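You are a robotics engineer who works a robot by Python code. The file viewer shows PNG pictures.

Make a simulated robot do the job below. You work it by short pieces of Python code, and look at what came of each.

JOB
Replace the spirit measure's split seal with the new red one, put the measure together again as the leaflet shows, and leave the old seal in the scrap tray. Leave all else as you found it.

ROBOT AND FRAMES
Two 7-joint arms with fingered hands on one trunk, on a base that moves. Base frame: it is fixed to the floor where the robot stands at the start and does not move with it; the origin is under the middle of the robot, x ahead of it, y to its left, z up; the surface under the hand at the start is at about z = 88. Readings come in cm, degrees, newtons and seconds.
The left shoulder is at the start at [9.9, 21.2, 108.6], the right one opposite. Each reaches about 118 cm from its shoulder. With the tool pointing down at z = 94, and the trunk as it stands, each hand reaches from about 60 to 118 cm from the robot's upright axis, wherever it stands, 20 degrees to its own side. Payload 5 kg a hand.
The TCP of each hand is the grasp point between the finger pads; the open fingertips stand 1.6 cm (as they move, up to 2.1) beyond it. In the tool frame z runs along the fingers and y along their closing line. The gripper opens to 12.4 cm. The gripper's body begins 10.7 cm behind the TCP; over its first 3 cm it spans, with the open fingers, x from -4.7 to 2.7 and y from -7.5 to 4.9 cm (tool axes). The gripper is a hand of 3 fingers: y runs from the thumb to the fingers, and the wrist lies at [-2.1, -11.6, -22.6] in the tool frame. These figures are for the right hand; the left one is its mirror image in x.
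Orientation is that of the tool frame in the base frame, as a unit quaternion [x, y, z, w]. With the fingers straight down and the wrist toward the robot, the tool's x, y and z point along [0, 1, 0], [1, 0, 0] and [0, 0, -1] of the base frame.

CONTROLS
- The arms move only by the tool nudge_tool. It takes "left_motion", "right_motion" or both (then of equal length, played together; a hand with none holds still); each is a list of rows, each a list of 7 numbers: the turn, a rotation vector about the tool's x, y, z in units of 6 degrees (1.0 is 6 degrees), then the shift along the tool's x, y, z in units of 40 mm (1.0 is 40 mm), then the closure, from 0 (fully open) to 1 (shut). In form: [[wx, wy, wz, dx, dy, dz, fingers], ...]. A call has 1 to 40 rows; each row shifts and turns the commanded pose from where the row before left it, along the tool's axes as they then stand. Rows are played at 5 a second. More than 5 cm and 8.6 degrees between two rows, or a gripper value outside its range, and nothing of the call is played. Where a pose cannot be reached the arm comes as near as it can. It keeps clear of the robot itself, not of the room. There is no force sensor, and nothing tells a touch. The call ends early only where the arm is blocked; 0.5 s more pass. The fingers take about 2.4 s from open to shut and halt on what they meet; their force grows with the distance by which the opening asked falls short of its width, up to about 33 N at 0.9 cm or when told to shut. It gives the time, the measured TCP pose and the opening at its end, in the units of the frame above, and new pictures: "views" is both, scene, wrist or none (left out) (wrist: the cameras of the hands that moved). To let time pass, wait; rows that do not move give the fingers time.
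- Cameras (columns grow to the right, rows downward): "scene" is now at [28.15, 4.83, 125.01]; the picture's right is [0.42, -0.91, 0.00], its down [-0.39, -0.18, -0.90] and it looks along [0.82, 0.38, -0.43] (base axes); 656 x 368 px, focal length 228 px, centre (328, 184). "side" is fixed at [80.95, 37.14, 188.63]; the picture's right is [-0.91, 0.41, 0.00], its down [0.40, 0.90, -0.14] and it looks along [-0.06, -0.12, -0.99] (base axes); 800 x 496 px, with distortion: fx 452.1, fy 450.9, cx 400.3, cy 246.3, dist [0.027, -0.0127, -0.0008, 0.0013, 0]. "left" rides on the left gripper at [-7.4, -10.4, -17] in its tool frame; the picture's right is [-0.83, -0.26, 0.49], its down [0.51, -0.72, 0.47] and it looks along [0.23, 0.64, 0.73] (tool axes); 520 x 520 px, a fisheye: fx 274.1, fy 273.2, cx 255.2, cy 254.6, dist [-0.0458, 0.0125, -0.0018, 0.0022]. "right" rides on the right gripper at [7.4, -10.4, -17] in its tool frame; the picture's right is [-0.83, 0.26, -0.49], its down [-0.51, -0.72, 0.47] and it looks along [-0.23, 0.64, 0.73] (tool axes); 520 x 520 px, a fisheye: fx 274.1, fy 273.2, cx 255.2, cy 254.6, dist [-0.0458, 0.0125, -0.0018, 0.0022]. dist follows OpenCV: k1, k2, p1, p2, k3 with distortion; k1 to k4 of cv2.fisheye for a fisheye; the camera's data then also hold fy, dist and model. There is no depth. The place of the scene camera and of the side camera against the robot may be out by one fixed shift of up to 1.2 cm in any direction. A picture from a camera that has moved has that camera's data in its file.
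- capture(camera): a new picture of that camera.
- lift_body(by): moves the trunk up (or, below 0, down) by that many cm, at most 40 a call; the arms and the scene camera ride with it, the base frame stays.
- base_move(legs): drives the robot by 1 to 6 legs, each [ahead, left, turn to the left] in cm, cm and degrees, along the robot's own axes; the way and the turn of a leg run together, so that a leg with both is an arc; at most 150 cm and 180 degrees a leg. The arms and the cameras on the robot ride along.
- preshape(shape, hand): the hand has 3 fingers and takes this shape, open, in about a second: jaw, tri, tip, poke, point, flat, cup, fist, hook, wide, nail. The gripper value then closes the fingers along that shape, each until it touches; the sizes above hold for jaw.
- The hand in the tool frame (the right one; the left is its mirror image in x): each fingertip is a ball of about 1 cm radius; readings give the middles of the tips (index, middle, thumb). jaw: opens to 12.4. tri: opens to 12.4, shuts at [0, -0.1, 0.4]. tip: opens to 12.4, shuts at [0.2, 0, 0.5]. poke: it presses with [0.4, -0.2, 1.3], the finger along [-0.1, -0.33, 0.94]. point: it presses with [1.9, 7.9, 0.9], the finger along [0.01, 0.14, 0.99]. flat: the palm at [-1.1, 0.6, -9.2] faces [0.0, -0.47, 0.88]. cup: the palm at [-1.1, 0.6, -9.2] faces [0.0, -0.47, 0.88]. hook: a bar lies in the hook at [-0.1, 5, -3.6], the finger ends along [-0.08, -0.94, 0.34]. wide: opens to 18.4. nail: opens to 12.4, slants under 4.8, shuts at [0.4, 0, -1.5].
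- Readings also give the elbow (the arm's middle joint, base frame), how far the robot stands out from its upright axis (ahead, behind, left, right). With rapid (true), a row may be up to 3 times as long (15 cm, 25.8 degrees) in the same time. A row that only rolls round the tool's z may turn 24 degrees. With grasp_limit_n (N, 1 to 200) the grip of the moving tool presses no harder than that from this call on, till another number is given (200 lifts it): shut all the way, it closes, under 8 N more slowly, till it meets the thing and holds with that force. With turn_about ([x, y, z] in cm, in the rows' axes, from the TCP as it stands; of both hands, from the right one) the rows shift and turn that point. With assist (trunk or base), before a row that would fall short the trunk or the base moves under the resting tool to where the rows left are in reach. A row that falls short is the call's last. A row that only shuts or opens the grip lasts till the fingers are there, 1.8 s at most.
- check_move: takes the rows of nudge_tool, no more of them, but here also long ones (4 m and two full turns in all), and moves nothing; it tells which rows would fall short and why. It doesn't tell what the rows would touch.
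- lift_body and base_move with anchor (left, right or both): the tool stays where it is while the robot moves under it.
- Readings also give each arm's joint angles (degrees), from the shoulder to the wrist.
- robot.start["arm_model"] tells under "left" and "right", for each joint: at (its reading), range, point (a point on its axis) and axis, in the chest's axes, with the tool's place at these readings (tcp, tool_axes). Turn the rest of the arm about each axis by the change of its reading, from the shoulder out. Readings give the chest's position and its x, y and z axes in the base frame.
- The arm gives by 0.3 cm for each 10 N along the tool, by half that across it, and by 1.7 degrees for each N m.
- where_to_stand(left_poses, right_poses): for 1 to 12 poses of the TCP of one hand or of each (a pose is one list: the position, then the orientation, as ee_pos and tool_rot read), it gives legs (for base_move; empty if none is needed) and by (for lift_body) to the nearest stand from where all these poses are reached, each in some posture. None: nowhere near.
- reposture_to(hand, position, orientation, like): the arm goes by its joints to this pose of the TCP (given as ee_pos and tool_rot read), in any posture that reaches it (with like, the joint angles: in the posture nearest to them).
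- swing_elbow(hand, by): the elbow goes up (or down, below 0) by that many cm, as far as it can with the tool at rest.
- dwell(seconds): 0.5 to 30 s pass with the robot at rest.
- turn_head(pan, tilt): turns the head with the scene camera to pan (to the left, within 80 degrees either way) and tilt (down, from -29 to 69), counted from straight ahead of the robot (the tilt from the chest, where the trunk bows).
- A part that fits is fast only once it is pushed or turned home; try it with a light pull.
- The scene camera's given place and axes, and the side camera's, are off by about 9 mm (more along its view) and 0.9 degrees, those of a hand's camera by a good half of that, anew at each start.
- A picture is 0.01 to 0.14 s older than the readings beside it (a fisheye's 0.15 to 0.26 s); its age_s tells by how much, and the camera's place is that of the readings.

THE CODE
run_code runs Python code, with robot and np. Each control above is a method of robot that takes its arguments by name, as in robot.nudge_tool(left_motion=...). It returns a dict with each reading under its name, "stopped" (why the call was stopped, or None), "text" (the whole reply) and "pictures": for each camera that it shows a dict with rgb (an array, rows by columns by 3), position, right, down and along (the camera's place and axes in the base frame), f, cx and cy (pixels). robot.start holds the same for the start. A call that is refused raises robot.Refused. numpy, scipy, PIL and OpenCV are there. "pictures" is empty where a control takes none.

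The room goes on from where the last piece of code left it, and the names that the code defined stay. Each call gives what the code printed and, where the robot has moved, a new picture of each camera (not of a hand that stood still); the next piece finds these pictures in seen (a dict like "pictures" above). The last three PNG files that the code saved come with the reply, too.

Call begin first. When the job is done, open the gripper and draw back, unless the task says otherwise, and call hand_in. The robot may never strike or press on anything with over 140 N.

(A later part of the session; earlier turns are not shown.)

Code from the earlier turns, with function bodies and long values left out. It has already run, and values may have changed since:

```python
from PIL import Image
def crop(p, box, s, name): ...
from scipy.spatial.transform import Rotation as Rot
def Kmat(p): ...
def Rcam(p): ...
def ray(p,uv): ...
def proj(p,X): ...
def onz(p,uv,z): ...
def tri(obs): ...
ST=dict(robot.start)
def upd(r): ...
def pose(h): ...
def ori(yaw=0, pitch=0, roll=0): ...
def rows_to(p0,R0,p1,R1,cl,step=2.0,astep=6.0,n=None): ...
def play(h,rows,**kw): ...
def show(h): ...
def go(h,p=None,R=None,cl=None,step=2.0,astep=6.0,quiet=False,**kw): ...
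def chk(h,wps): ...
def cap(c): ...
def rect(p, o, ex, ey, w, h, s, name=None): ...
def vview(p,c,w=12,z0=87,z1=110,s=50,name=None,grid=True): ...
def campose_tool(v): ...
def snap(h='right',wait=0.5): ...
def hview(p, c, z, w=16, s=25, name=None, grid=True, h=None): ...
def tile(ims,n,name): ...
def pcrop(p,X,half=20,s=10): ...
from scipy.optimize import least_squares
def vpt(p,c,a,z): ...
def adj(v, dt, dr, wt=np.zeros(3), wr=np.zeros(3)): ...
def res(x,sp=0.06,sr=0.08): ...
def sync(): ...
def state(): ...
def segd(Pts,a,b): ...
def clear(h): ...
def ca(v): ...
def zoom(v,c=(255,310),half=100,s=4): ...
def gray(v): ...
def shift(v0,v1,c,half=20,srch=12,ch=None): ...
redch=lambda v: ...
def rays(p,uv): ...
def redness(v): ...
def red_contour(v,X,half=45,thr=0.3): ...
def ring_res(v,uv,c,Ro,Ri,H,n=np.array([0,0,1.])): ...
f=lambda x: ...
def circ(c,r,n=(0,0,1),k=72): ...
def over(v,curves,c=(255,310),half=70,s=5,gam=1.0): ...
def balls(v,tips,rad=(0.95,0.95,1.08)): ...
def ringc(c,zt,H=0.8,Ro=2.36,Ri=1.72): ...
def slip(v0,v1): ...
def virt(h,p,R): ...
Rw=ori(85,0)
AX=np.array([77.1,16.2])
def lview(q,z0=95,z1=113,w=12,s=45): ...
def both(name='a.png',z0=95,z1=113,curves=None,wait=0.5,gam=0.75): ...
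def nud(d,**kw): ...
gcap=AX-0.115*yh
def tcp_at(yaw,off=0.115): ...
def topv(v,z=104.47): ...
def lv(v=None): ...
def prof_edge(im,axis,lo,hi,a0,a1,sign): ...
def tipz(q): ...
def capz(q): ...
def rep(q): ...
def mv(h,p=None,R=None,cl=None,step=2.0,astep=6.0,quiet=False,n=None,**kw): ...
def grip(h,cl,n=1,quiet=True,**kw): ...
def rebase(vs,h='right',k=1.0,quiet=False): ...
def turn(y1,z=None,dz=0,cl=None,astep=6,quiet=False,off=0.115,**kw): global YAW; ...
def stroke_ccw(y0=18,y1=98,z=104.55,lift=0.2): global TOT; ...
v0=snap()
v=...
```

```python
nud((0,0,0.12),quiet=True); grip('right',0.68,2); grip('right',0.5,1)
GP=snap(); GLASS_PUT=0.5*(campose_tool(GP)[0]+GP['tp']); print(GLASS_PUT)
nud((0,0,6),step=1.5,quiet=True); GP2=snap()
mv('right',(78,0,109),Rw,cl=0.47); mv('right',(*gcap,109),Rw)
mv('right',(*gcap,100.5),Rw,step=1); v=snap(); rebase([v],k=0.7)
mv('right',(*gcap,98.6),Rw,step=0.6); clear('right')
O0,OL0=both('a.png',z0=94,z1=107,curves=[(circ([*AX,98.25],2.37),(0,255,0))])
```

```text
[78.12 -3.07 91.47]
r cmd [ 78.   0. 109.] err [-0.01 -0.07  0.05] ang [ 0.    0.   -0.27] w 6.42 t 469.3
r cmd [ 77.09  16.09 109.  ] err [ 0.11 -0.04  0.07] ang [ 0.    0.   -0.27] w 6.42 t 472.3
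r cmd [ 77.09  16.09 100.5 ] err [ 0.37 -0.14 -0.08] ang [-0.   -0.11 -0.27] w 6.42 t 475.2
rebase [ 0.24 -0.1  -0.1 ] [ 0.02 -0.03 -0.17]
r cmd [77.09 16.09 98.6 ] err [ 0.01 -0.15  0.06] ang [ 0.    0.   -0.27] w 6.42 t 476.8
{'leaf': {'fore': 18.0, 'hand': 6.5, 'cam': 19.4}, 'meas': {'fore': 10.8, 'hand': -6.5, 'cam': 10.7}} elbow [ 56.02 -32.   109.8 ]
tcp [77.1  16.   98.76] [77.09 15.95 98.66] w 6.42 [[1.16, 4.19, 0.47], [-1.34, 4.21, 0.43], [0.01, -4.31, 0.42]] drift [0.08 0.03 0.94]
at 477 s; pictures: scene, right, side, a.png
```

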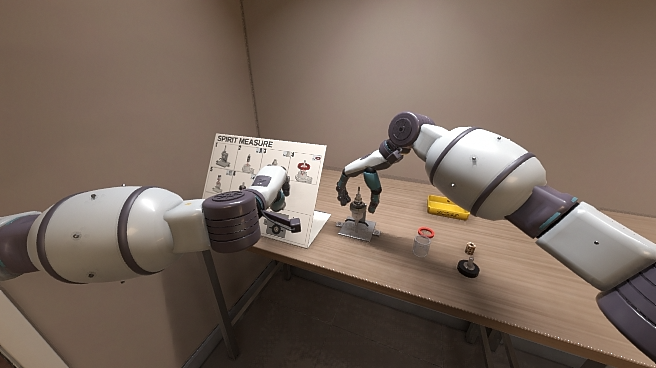

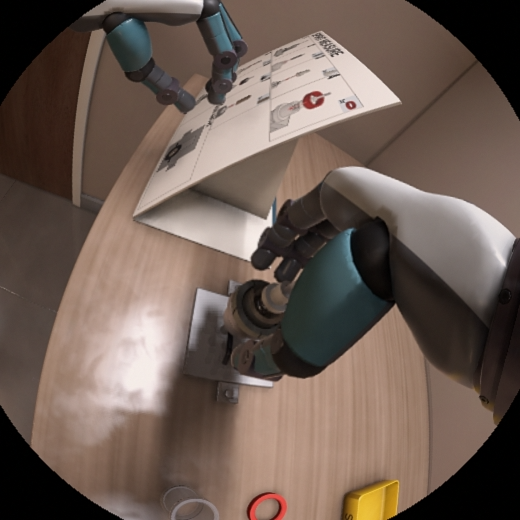

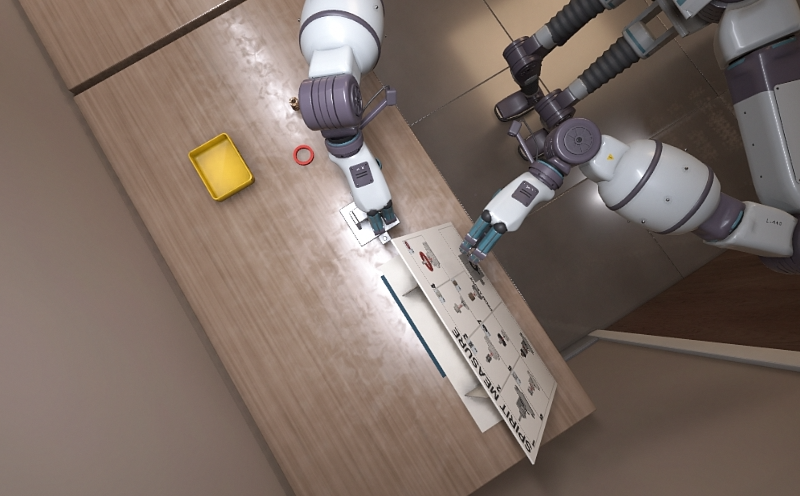

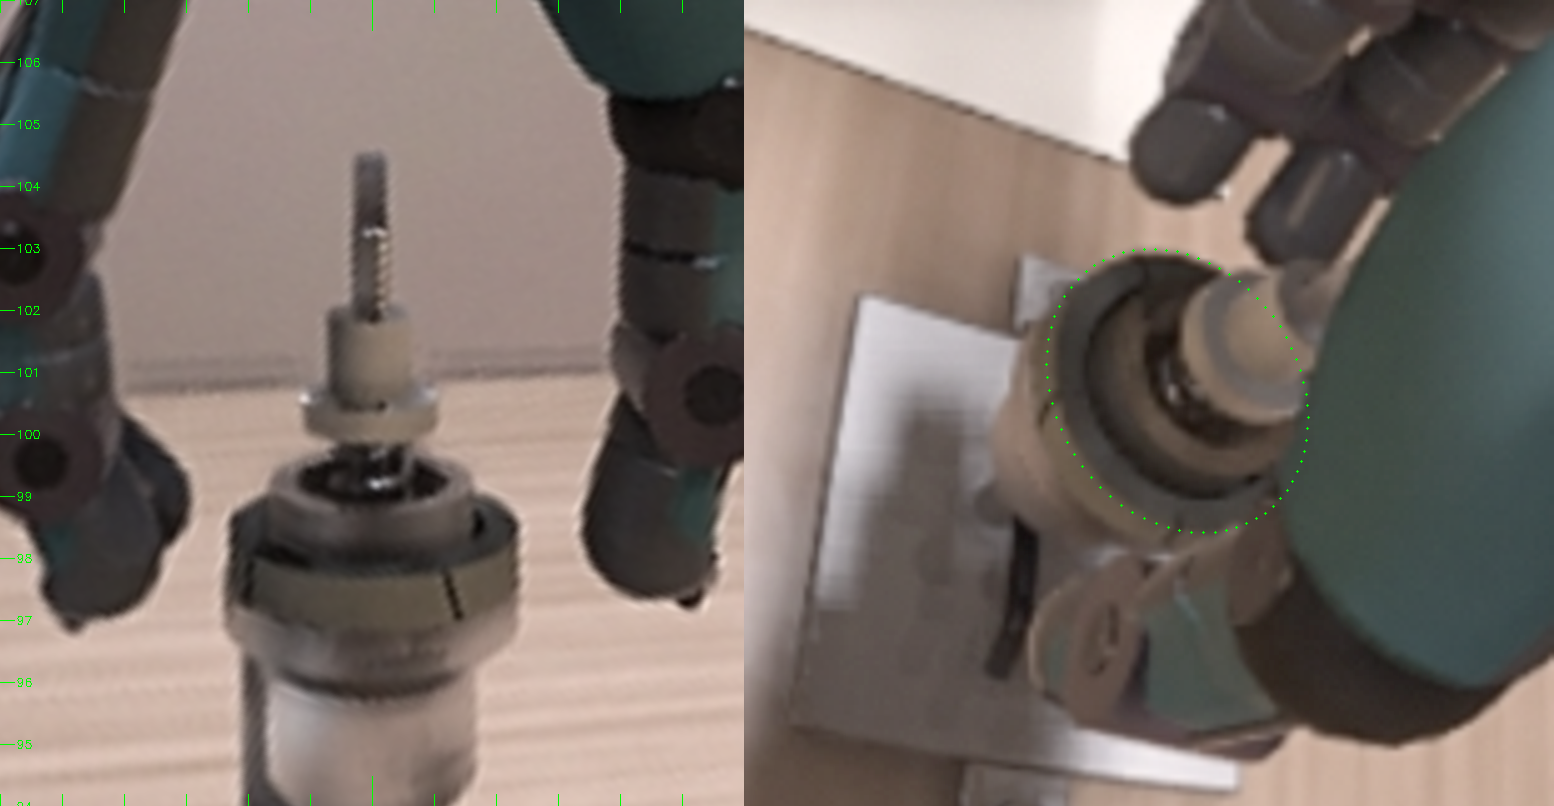

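```python
nud((0.03,0.12,-0.17),quiet=True)
grip('right',0.8,1,grasp_limit_n=6); grip('right',0.8,3,quiet=False)
O1,OL1=both('a.png',z0=94,z1=107)
nud((0,0,0.6),step=0.15)
O2,OL2=both('b.png',z0=94,z1=107)
```

```text
cl 0.8 w 3.76 [[1.28, 2.72, 0.52], [-1.37, 2.8, 0.52], [-0.03, -3.13, 0.32]]
tcp [77.11 16.21 98.57] [77.13 16.24 98.48] w 3.77 [[1.28, 2.72, 0.52], [-1.37, 2.8, 0.52], [-0.03, -3.13, 0.32]] drift [0.06 0.02 0.94]
r cmd [77.12 16.21 99.03] err [-0.11  0.12 -0.04] ang [ 0.    0.   -0.27] w 3.67 t 481.7
tcp [77.04 16.25 99.05] [77.   16.34 98.99] w 3.67 [[1.28, 2.62, 0.55], [-1.3, 2.76, 0.42], [0.04, -3.18, 0.43]] drift [-0.02  0.03  0.94]
at 482 s; pictures: scene, right, side, a.png, b.png
```

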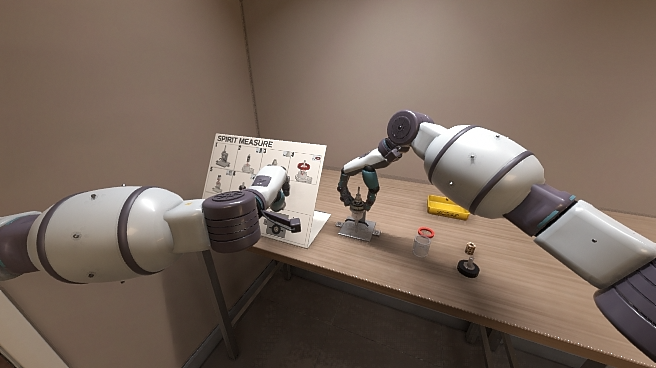

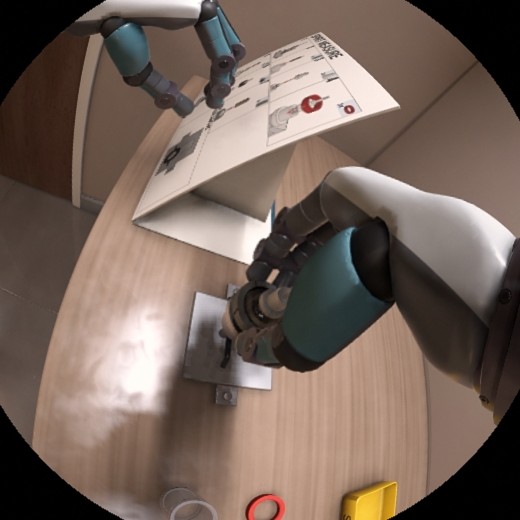

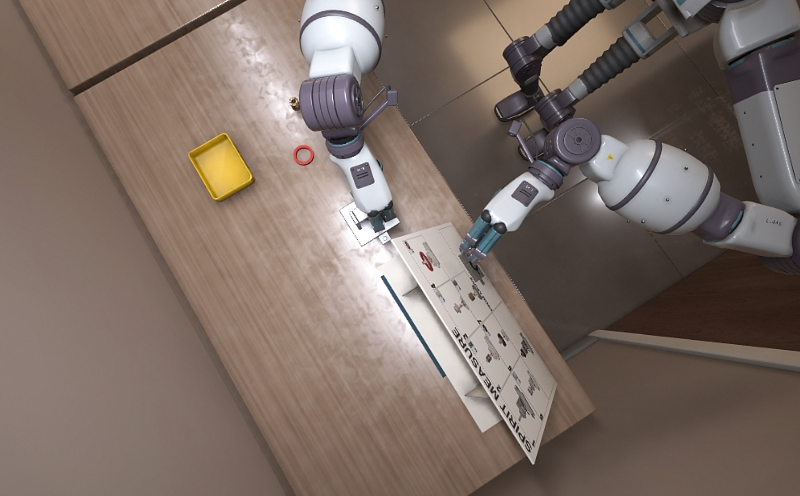

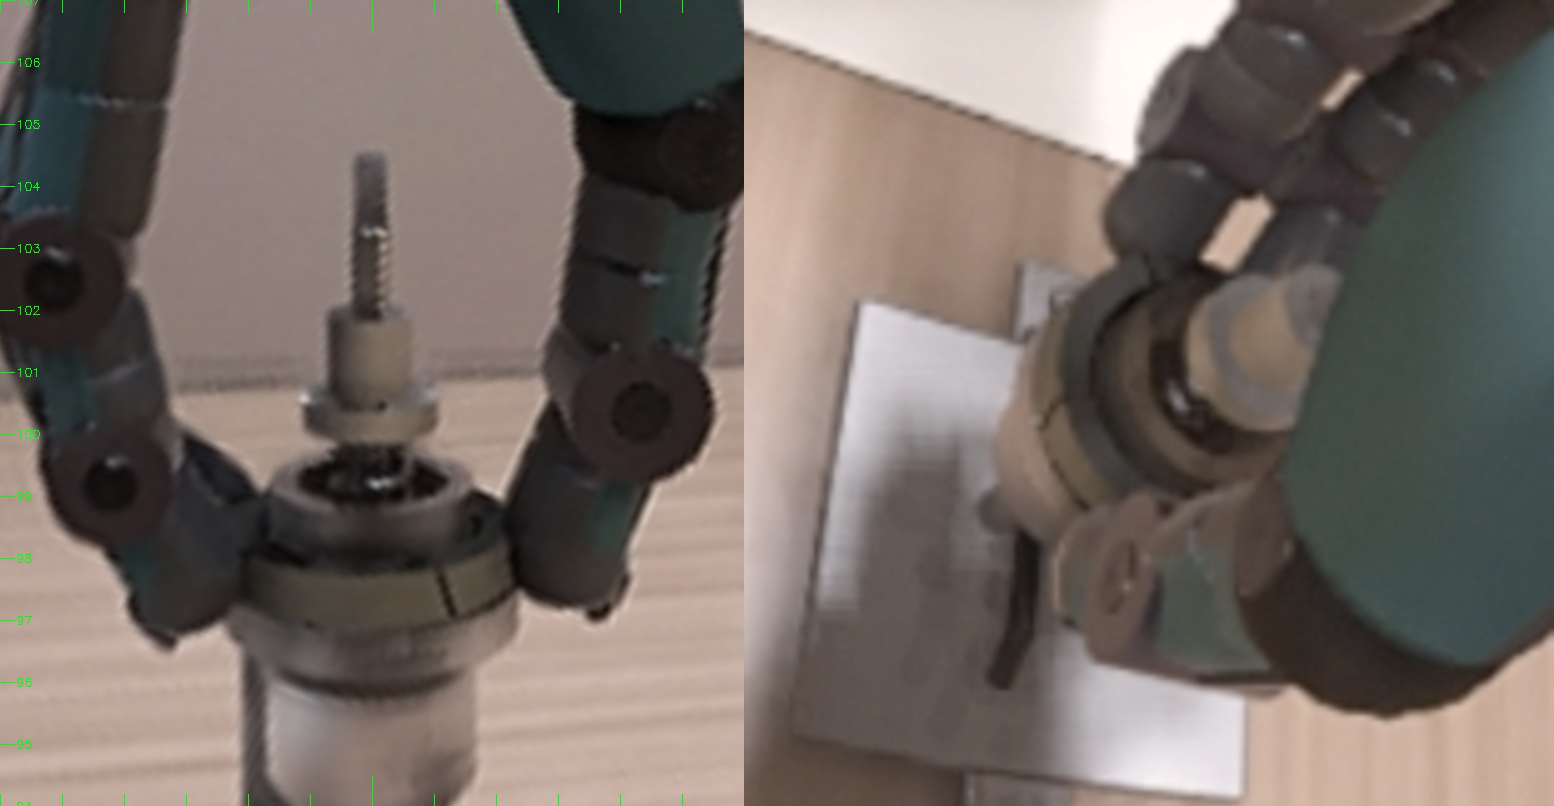

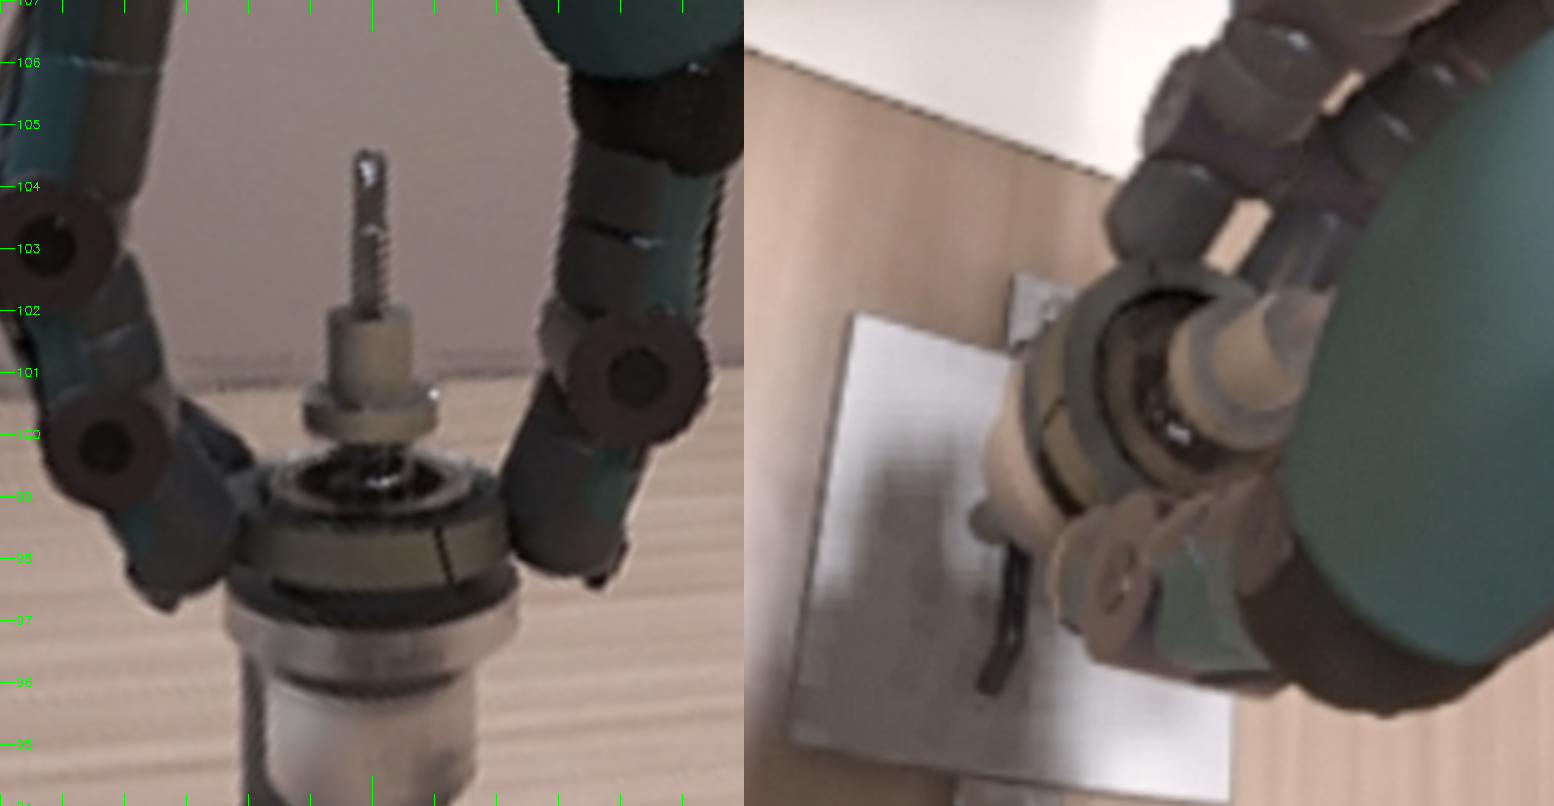

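```python
nud((0,-0.05,1.0),step=0.3); O3,OL3=both('a.png',z0=94,z1=107)
nud((0,0,8),step=0.8); O4,OL4=both('b.png',z0=94,z1=111)
R60=ori(65)
chk('right',[((85,3,108),Rw),((92.5,-11,97),R60),((92.5,-11,89.4),R60),((92.5,-11,97),R60),((105,-9,97),ori(30)),((105,-9,90),ori(30))]);
```

```text
r cmd [ 77.12  16.16 100.03] err [0.08 0.13 0.01] ang [ 0.11 -0.12 -0.27] w 3.62 t 483.2
tcp [ 77.14  16.26 100.14] [ 77.22  16.26 100.02] w 3.62 [[1.28, 2.62, 0.55], [-1.3, 2.76, 0.42], [0.02, -3.24, 0.44]] drift [ 0.02 -0.    0.94]
r cmd [ 77.12  16.16 108.03] err [-0.14  0.08  0.33] ang [ 0.    0.   -0.27] w 3.62 t 486.2
tcp [ 77.05  16.21 108.32] [ 77.    16.21 108.32] w 3.62 [[1.28, 2.62, 0.55], [-1.3, 2.76, 0.42], [0.02, -3.24, 0.44]] drift [0.01 0.06 0.94]
every row is in reach
right fingertips at the last pose, as now bent (base frame): [[106.7, -6.5, 89.2], [108.1, -8.6, 89.2], [102.2, -10.5, 89.3]]
at 487 s; pictures: scene, right, side, a.png, b.png
```

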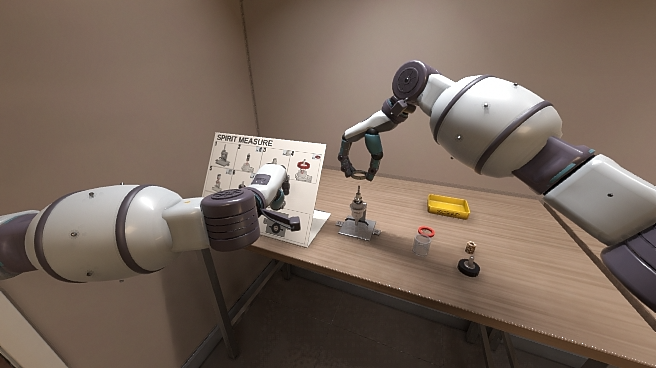

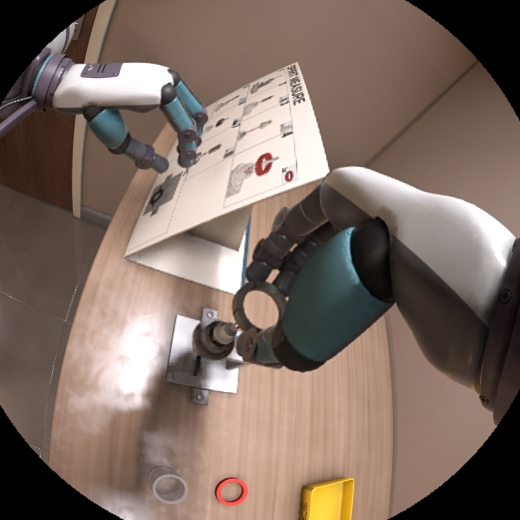

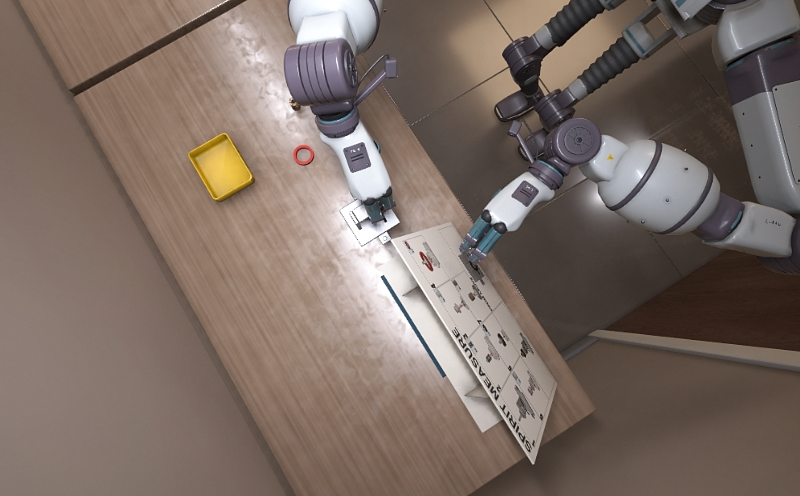

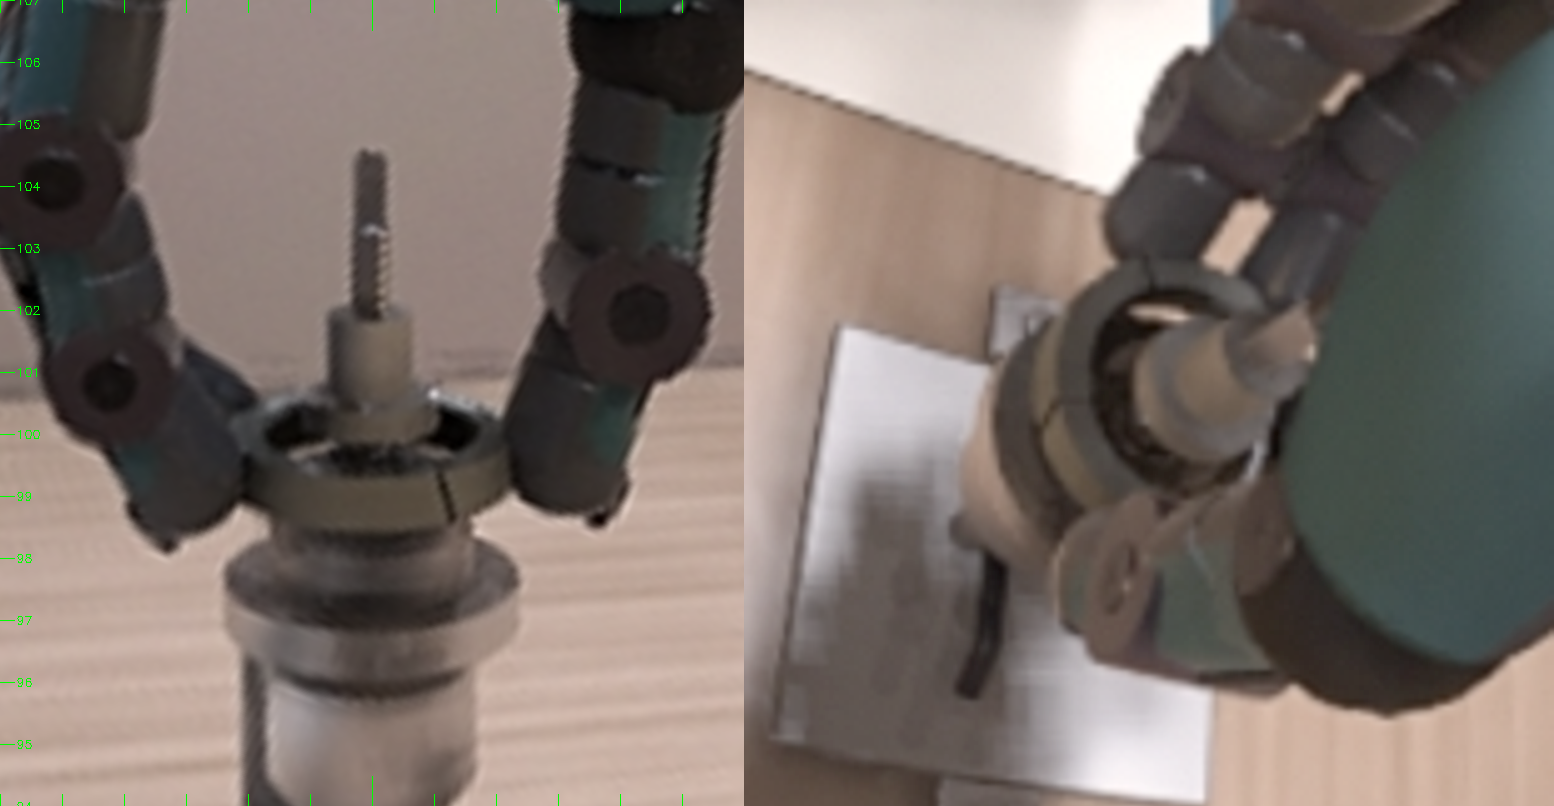

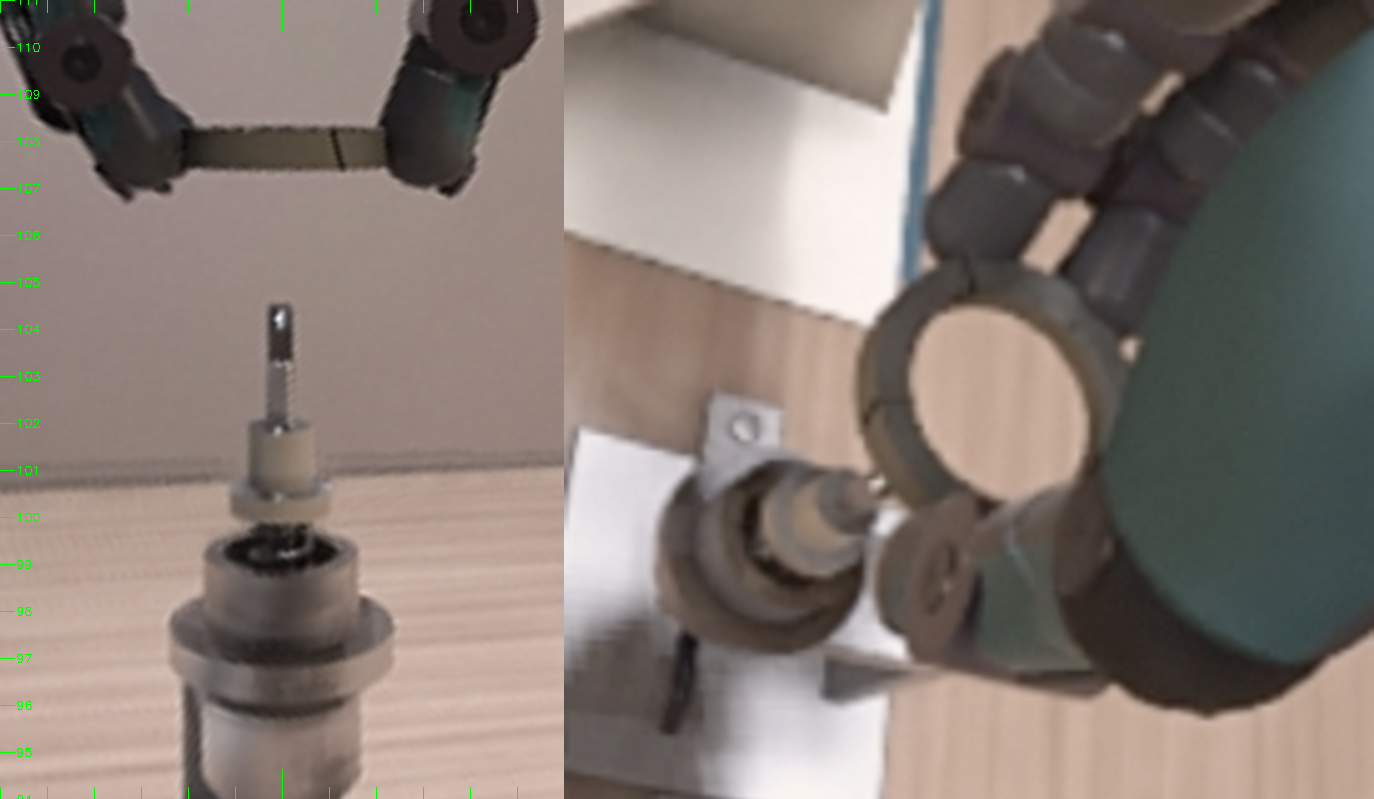

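```python
mv('right',(85,3,108),Rw); mv('right',(92.5,-11,97),R60); v=snap(); rebase([v],k=0.7)
mv('right',(92.5,-11,90.6),R60,step=1); v=snap(); rebase([v],k=0.7)
mv('right',(92.5,-11,89.75),R60,step=0.4)
grip('right',0.64,2); grip('right',0.52,1)
OP=snap(); print(campose_tool(OP)[0],OP['tp'])
mv('right',(92.5,-11,96),R60,step=1.5); OP2=snap()
mv('right',(87.75,-3.15,96),Rw,cl=0.48)
mv('right',(87.75,-3.15,91),Rw,step=1); v=snap(); rebase([v],k=0.7); A5=v
tile([hview(ca(OP2),(92.5,-11),89.0,10,70),hview(ca(v),(87.75,-3),89.0,10,70)],2,'a.png')
```

```text
r cmd [ 85.   3. 108.] err [-0.24  0.19  0.24] ang [ 0.11 -0.   -0.27] w 3.62 t 488.8
r cmd [ 92.5 -11.   97. ] err [-0.19  0.07  0.2 ] ang [0.02 0.11 0.18] w 3.62 t 491.4
rebase [-0.12 -0.01  0.12] [ 0.01 -0.03  0.07]
r cmd [ 92.5 -11.   90.6] err [-0.09  0.07 -0.03] ang [0.02 0.11 0.18] w 3.62 t 493.7
rebase [-0.04  0.06  0.01] [-0.01 -0.02  0.09]
r cmd [ 92.5  -11.    89.75] err [ 0.02 -0.01 -0.02] ang [0.   0.   0.18] w 3.62 t 495.0
[ 92.56 -11.01  89.59] [ 92.51 -11.01  89.74]
r cmd [ 92.5 -11.   96. ] err [-0.1  -0.06 -0.07] ang [0.   0.   0.18] w 5.61 t 499.4
r cmd [87.75 -3.15 96.  ] err [-0.16  0.06 -0.09] ang [ 0.1  -0.23  0.07] w 6.29 t 501.3
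r cmd [87.75 -3.15 91.  ] err [-0.01 -0.06  0.12] ang [ 0.12  0.11 -0.04] w 6.29 t 502.8
rebase [-0.04 -0.08  0.07] [ 0.1   0.03 -0.07]
at 503 s; pictures: scene, right, side, a.png
```

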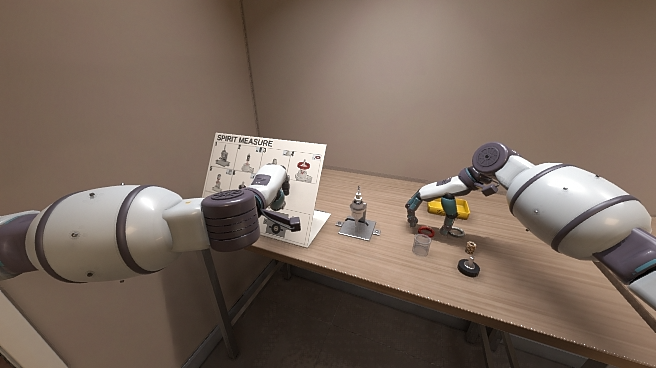

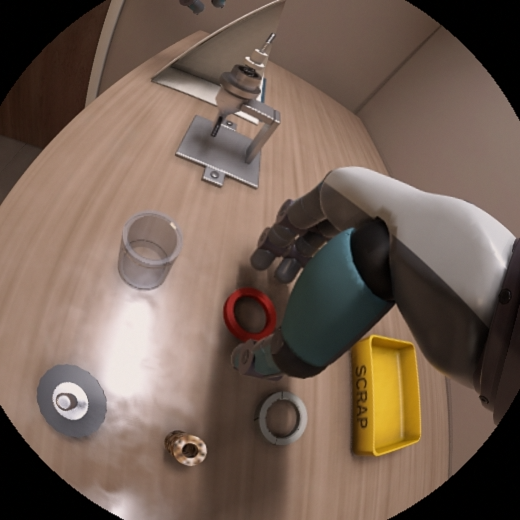

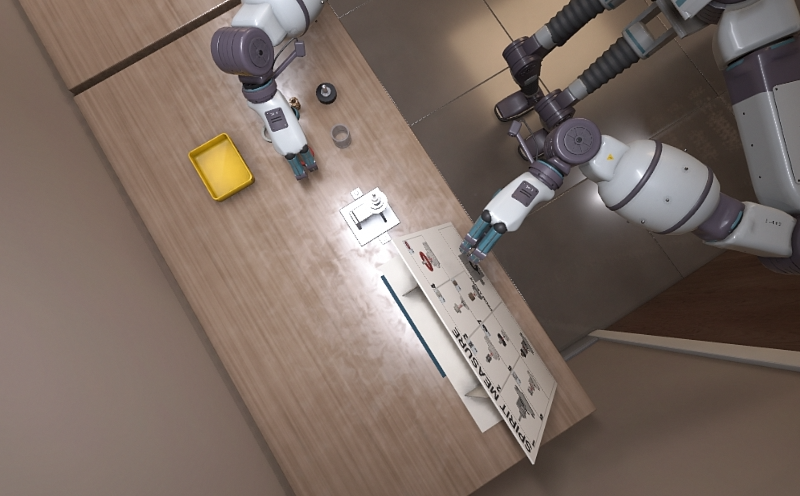

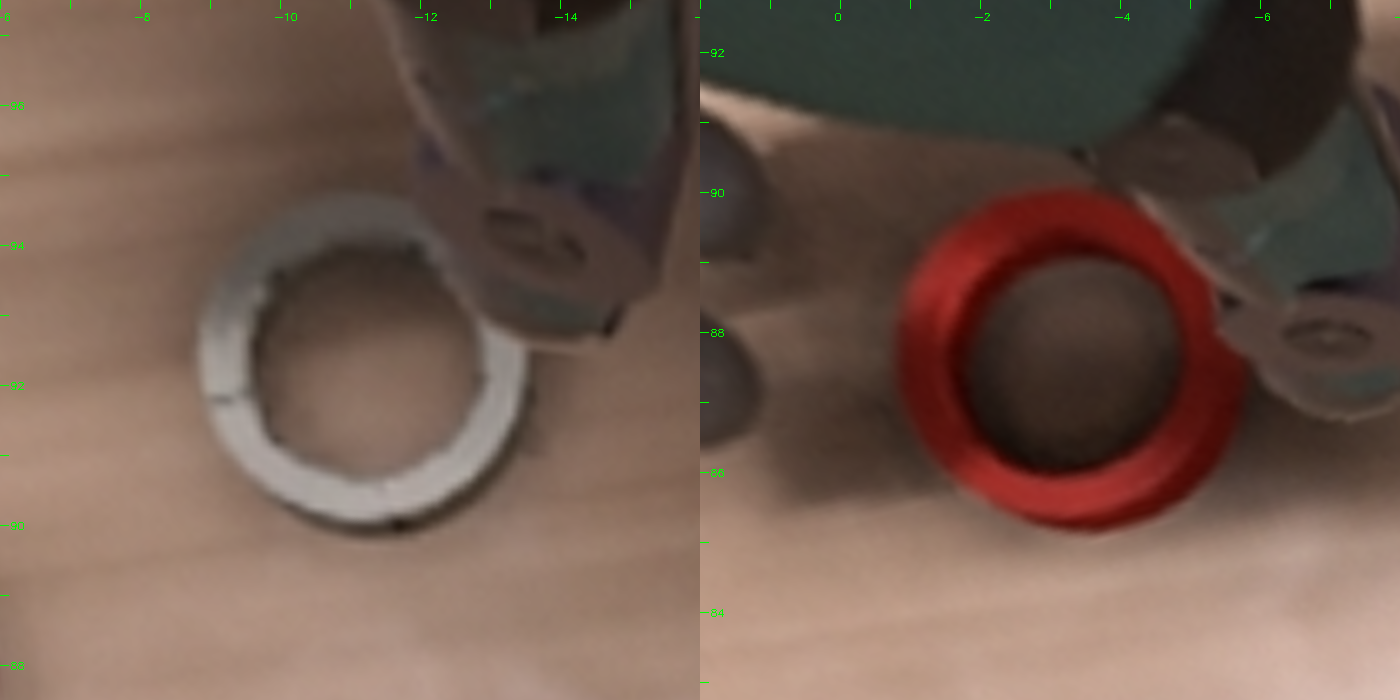

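```python
def pick_ring(c,R,tmpl=None):
    g=np.array(c)-0.12*R.apply([0,1,0])[:2]
    mv('right',(*g,90.1),R,cl=0.5,step=0.5,quiet=True); v=snap(); rebase([v],k=0.6)
    for z in (89.7,89.5,89.35,89.2):
        mv('right',(*g,z),R,quiet=True); v=snap(); zz=0.5*(campose_tool(v)[0][2]+v['tp'][2]); print(z,'actual %.2f'%zz,v['tp'])
        if zz-z>0.16: break
    grip('right',0.58,2,grasp_limit_n=5); grip('right',0.68,2); grip('right',0.74,3,quiet=False)
    a=snap(); nud((0,0,1.5),step=0.4); b=snap(); print(ST['right_fingertips'],ST['right_gripper_width'])
    return a,b
Q0,Q1=pick_ring((87.74,-3.17),Rw)
print(slip(Q0,Q1))
tile([zoom(Q0,half=70,s=5),zoom(Q1,half=70,s=5)],2,'a.png')
```

```text
rebase [-0.06  0.05 -0.02] [ 0.07 -0.04 -0.07]
89.7 actual 89.76 [87.67 -3.24 89.79]
89.5 actual 89.73 [87.68 -3.25 89.76]
cl 0.74 w 3.91 [[1.21, 2.89, 0.48], [-1.32, 2.95, 0.46], [0.05, -2.94, 0.3]]
r cmd [87.73 -3.29 91.  ] err [ 0.09  0.19 -0.21] ang [ 0.11 -0.   -0.04] w 3.68 t 510.8
[[1.2, 2.49, 0.53], [-1.27, 2.48, 0.36], [0.0, -2.38, 0.28]] 3.23
[-9.03  6.43  0.98]
at 511 s; pictures: scene, right, side, a.png
```

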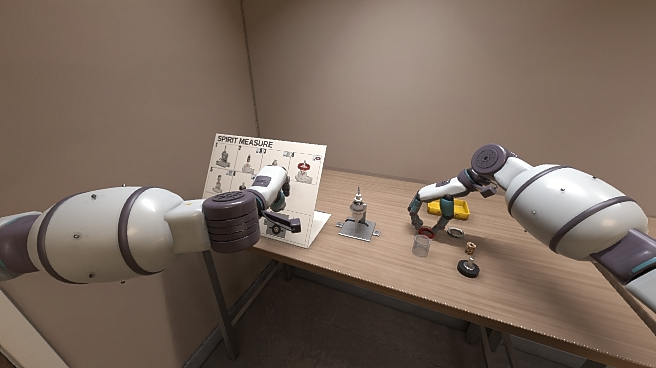

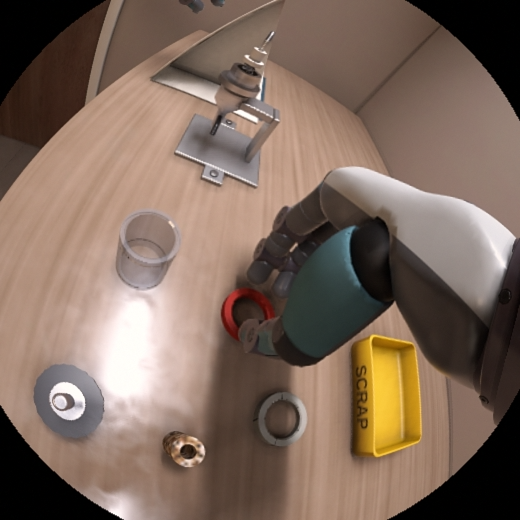

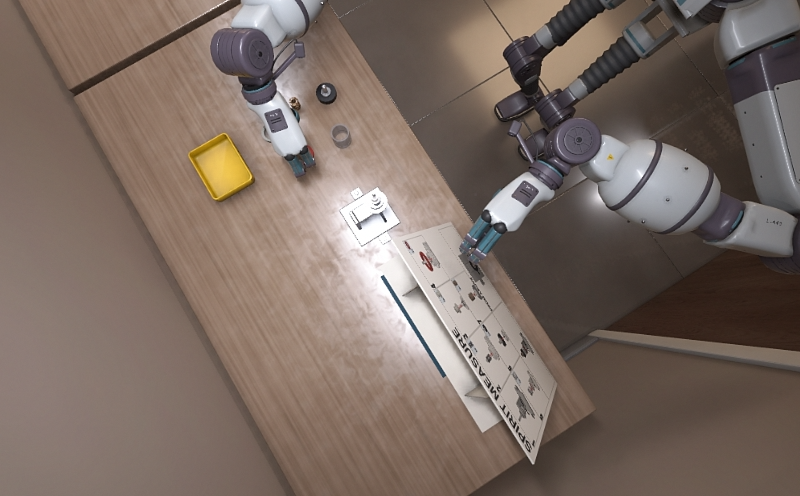

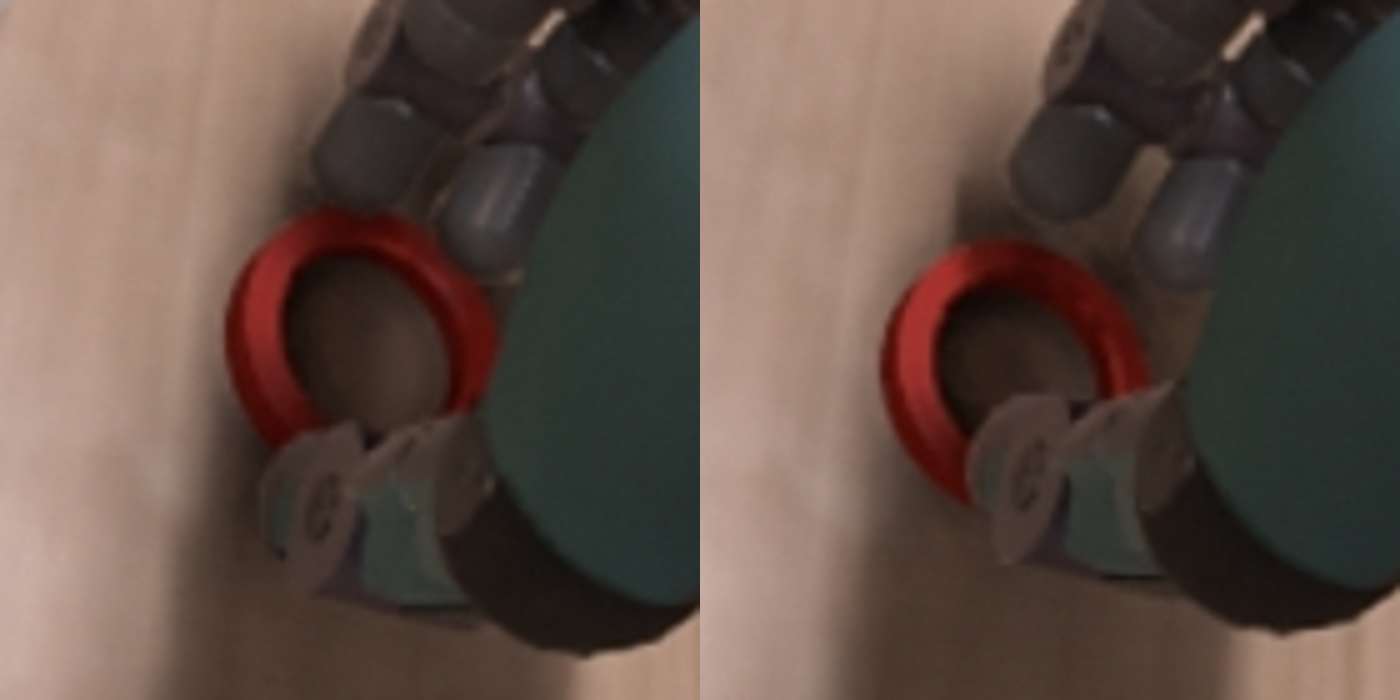

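```python
grip('right',0.5,2); v=snap(); rebase([v],k=0.6)
hview(ca(v),(87.75,-3),89.0,10,70,'b.png')
def pick_ring(c,R,zp=89.25,lim=4,pitch=0.8):
    g=np.array(c)-0.12*R.apply([0,1,0])[:2]
    R2=R*Rot.from_euler('x',-pitch,degrees=True)
    mv('right',(*g,90.1),R2,cl=0.5,step=0.5,quiet=True); v=snap(); rebase([v],k=0.6); print('y axis',pose('right')[1].apply([0,1,0])*57.3)
    mv('right',(*g,89.6),R2,quiet=True); grip('right',0.6,2,grasp_limit_n=lim,quiet=False)
    mv('right',(*g,zp),R2); 
    grip('right',0.68,2,quiet=False); grip('right',0.73,3,quiet=False)
    a=snap(); print(campose_tool(a)[0],a['tp']); nud((0,0,1.6),step=0.3); b=snap(); print(ST['right_fingertips'],ST['right_gripper_width'])
    return a,b
Q0,Q1=pick_ring((87.74,-3.17),Rw)
print(slip(Q0,Q1))
tile([zoom(Q0,half=70,s=5),zoom(Q1,half=70,s=5)],2,'a.png')
```

```text
rebase [ 0.05  0.11 -0.04] [ 0.07 -0.03 -0.01]
rebase [ 0.06  0.05 -0.01] [ 0.01 -0.08 -0.09]
y axis [ 5.15 57.06  0.81]
cl 0.6 w 4.92 [[1.3, 3.49, 0.51], [-1.21, 3.39, 0.52], [0.06, -3.6, 0.36]]
r cmd [87.73 -3.29 89.25] err [ 0.05 -0.05  0.35] ang [-0.23 -0.18 -0.16] w 5.04 t 517.2
cl 0.68 w 4.13 [[1.16, 2.76, 0.47], [-1.32, 2.67, 0.36], [-0.04, -3.23, 0.36]]
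cl 0.73 w 4.09 [[1.16, 2.76, 0.47], [-1.32, 2.67, 0.36], [-0.04, -3.23, 0.36]]
[87.8  -3.45 89.71] [87.64 -3.41 89.63]
r cmd [87.73 -3.29 90.85] err [-0.03  0.07 -0.03] ang [-0.1   0.16 -0.16] w 3.38 t 521.6
[[1.27, 2.74, 0.52], [-1.35, 2.57, 0.5], [-0.01, -2.76, 0.32]] 3.38
[-8.94  4.44  0.99]
at 522 s; pictures: scene, side, b.png, a.png
```

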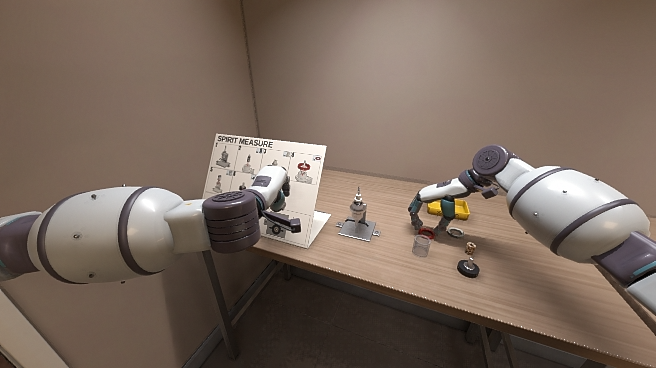

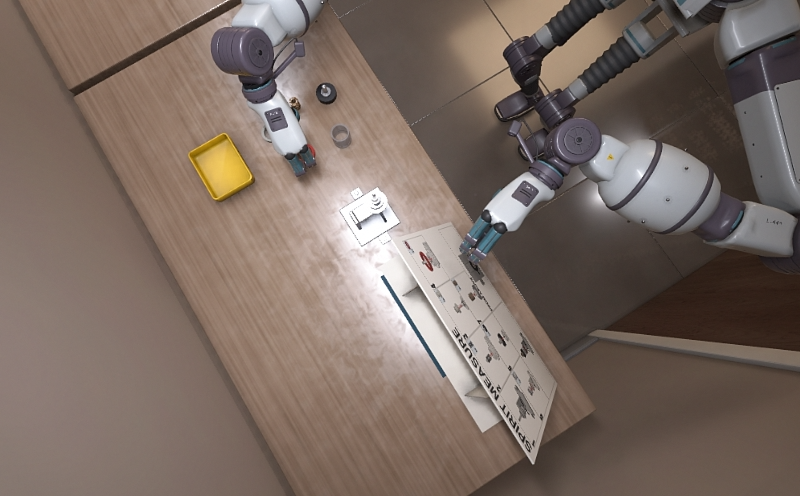

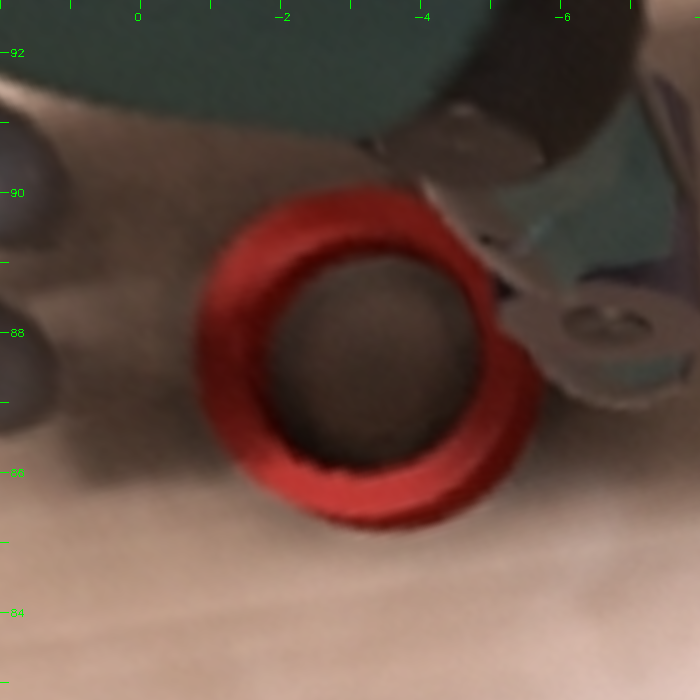

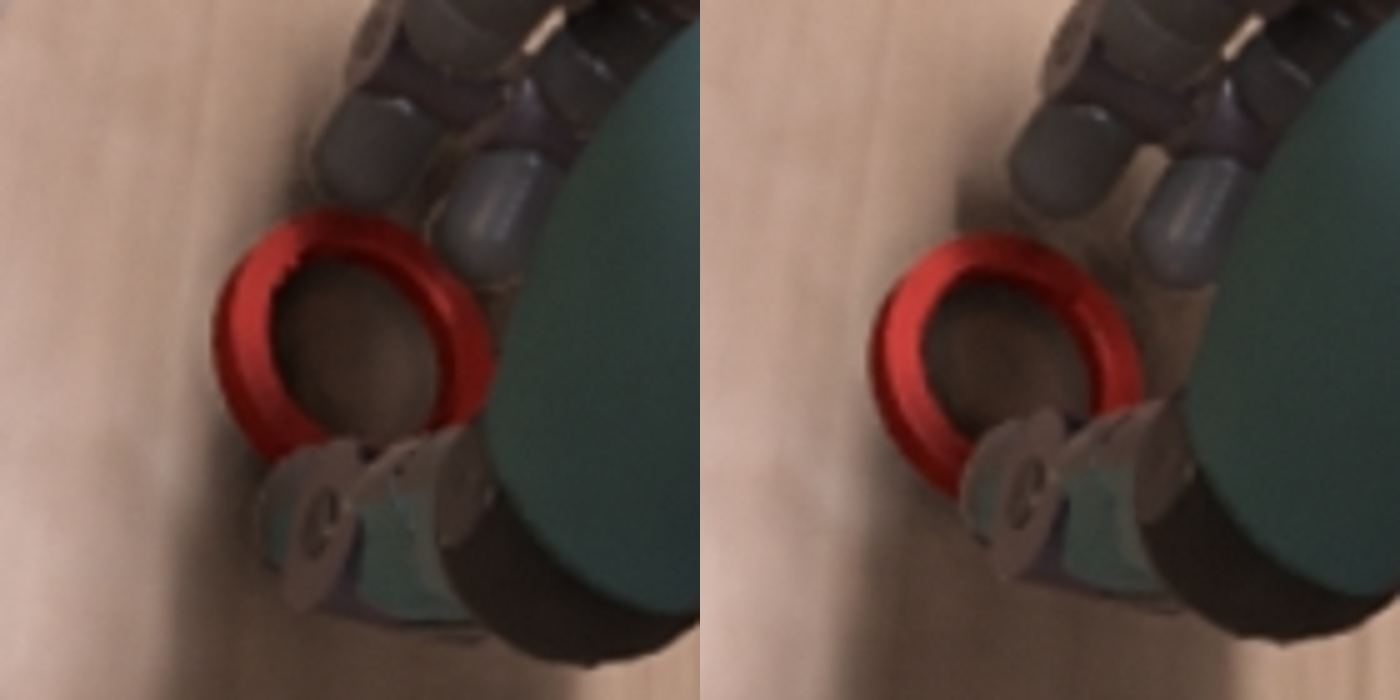

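```python
grip('right',0.5,2); mv('right',(87.75,-3.29,90.6),Rw); v=snap(); rebase([v],k=0.6)
def fit_ring(v,c0,z=88.58):
    w=ca(v); c=red_contour(w,(*c0,z))
    s=least_squares(lambda x:ring_res(w,c,np.array([*x,z]),2.3,1.75,0.85),c0,loss='cauchy',f_scale=0.04); return s.x
c=fit_ring(v,(87.74,-3.17)); print(c)
def pick_ring(c,R,zp=89.5,lim=5,cl=0.75):
    g=np.array(c)-0.12*R.apply([0,1,0])[:2]
    mv('right',(*g,90.1),R,cl=0.5,step=0.5,quiet=True); v=snap(); rebase([v],k=0.6)
    mv('right',(*g,89.7),R,quiet=True); grip('right',0.6,2,grasp_limit_n=lim)
    mv('right',(*g,zp-0.2),R); mv('right',(*g,zp),R)
    grip('right',0.68,2,quiet=False); grip('right',cl,4,quiet=False)
    a=snap(); print(campose_tool(a)[0],a['tp'])
    for i in range(6):
        nud((0,0,0.08),quiet=True); b=snap(wait=0); print('  z %.2f'%b['tp'][2],np.array(ST['right_fingertips'])[:,1],ST['right_gripper_width'],slip(a,b))
    nud((0,0,1.0),step=0.2); b=snap(); print(ST['right_fingertips'],ST['right_gripper_width'],slip(a,b))
    return a,b
Q0,Q1=pick_ring(c,Rw)
tile([zoom(Q0,half=70,s=5),zoom(Q1,half=70,s=5)],2,'a.png')
```

```text
r cmd [87.75 -3.29 90.6 ] err [-0.05  0.07 -0.01] ang [ 0.01  0.34 -0.16] w 5.92 t 523.8
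rebase [-0.02  0.01 -0.  ] [ 0.03  0.16 -0.07]
[87.39 -3.33]
rebase [-0.   -0.03  0.03] [ 0.02  0.15 -0.07]
r cmd [87.38 -3.45 89.3 ] err [ 0.01 -0.06  0.4 ] ang [-0.11  0.   -0.04] w 4.9 t 528.0
r cmd [87.38 -3.45 89.5 ] err [-0.12  0.05  0.11] ang [-0.24 -0.22  0.19] w 5.04 t 528.7
cl 0.68 w 4.18 [[1.16, 2.87, 0.38], [-1.21, 2.98, 0.36], [-0.05, -3.06, 0.35]]
cl 0.75 w 4.0 [[1.27, 2.88, 0.47], [-1.16, 2.83, 0.52], [-0.05, -3.06, 0.35]]
[87.42 -3.52 89.52] [87.25 -3.39 89.6 ]
  z 89.60 [ 2.88  2.83 -3.06] 4.0 [0.01 0.   1.  ]
  z 89.61 [ 2.88  2.83 -3.06] 4.0 [-0.    0.03  1.  ]
  z 89.60 [ 2.88  2.83 -3.06] 3.99 [-0.16  0.12  1.  ]
  z 89.86 [ 2.88  2.83 -3.06] 3.99 [-0.14  0.13  1.  ]
  z 89.86 [ 2.88  2.83 -3.06] 3.99 [-0.15  0.15  1.  ]
  z 89.86 [ 2.88  2.83 -3.06] 3.99 [-0.18  0.15  1.  ]
r cmd [87.38 -3.45 90.98] err [ 0.11 -0.11 -0.11] ang [-0.12 -0.11  0.19] w 3.99 t 534.9
[[1.27, 2.88, 0.47], [-1.16, 2.83, 0.52], [-0.05, -3.06, 0.35]] 3.99 [-0.35  0.38  0.99]
at 535 s; pictures: scene, right, side, a.png
```

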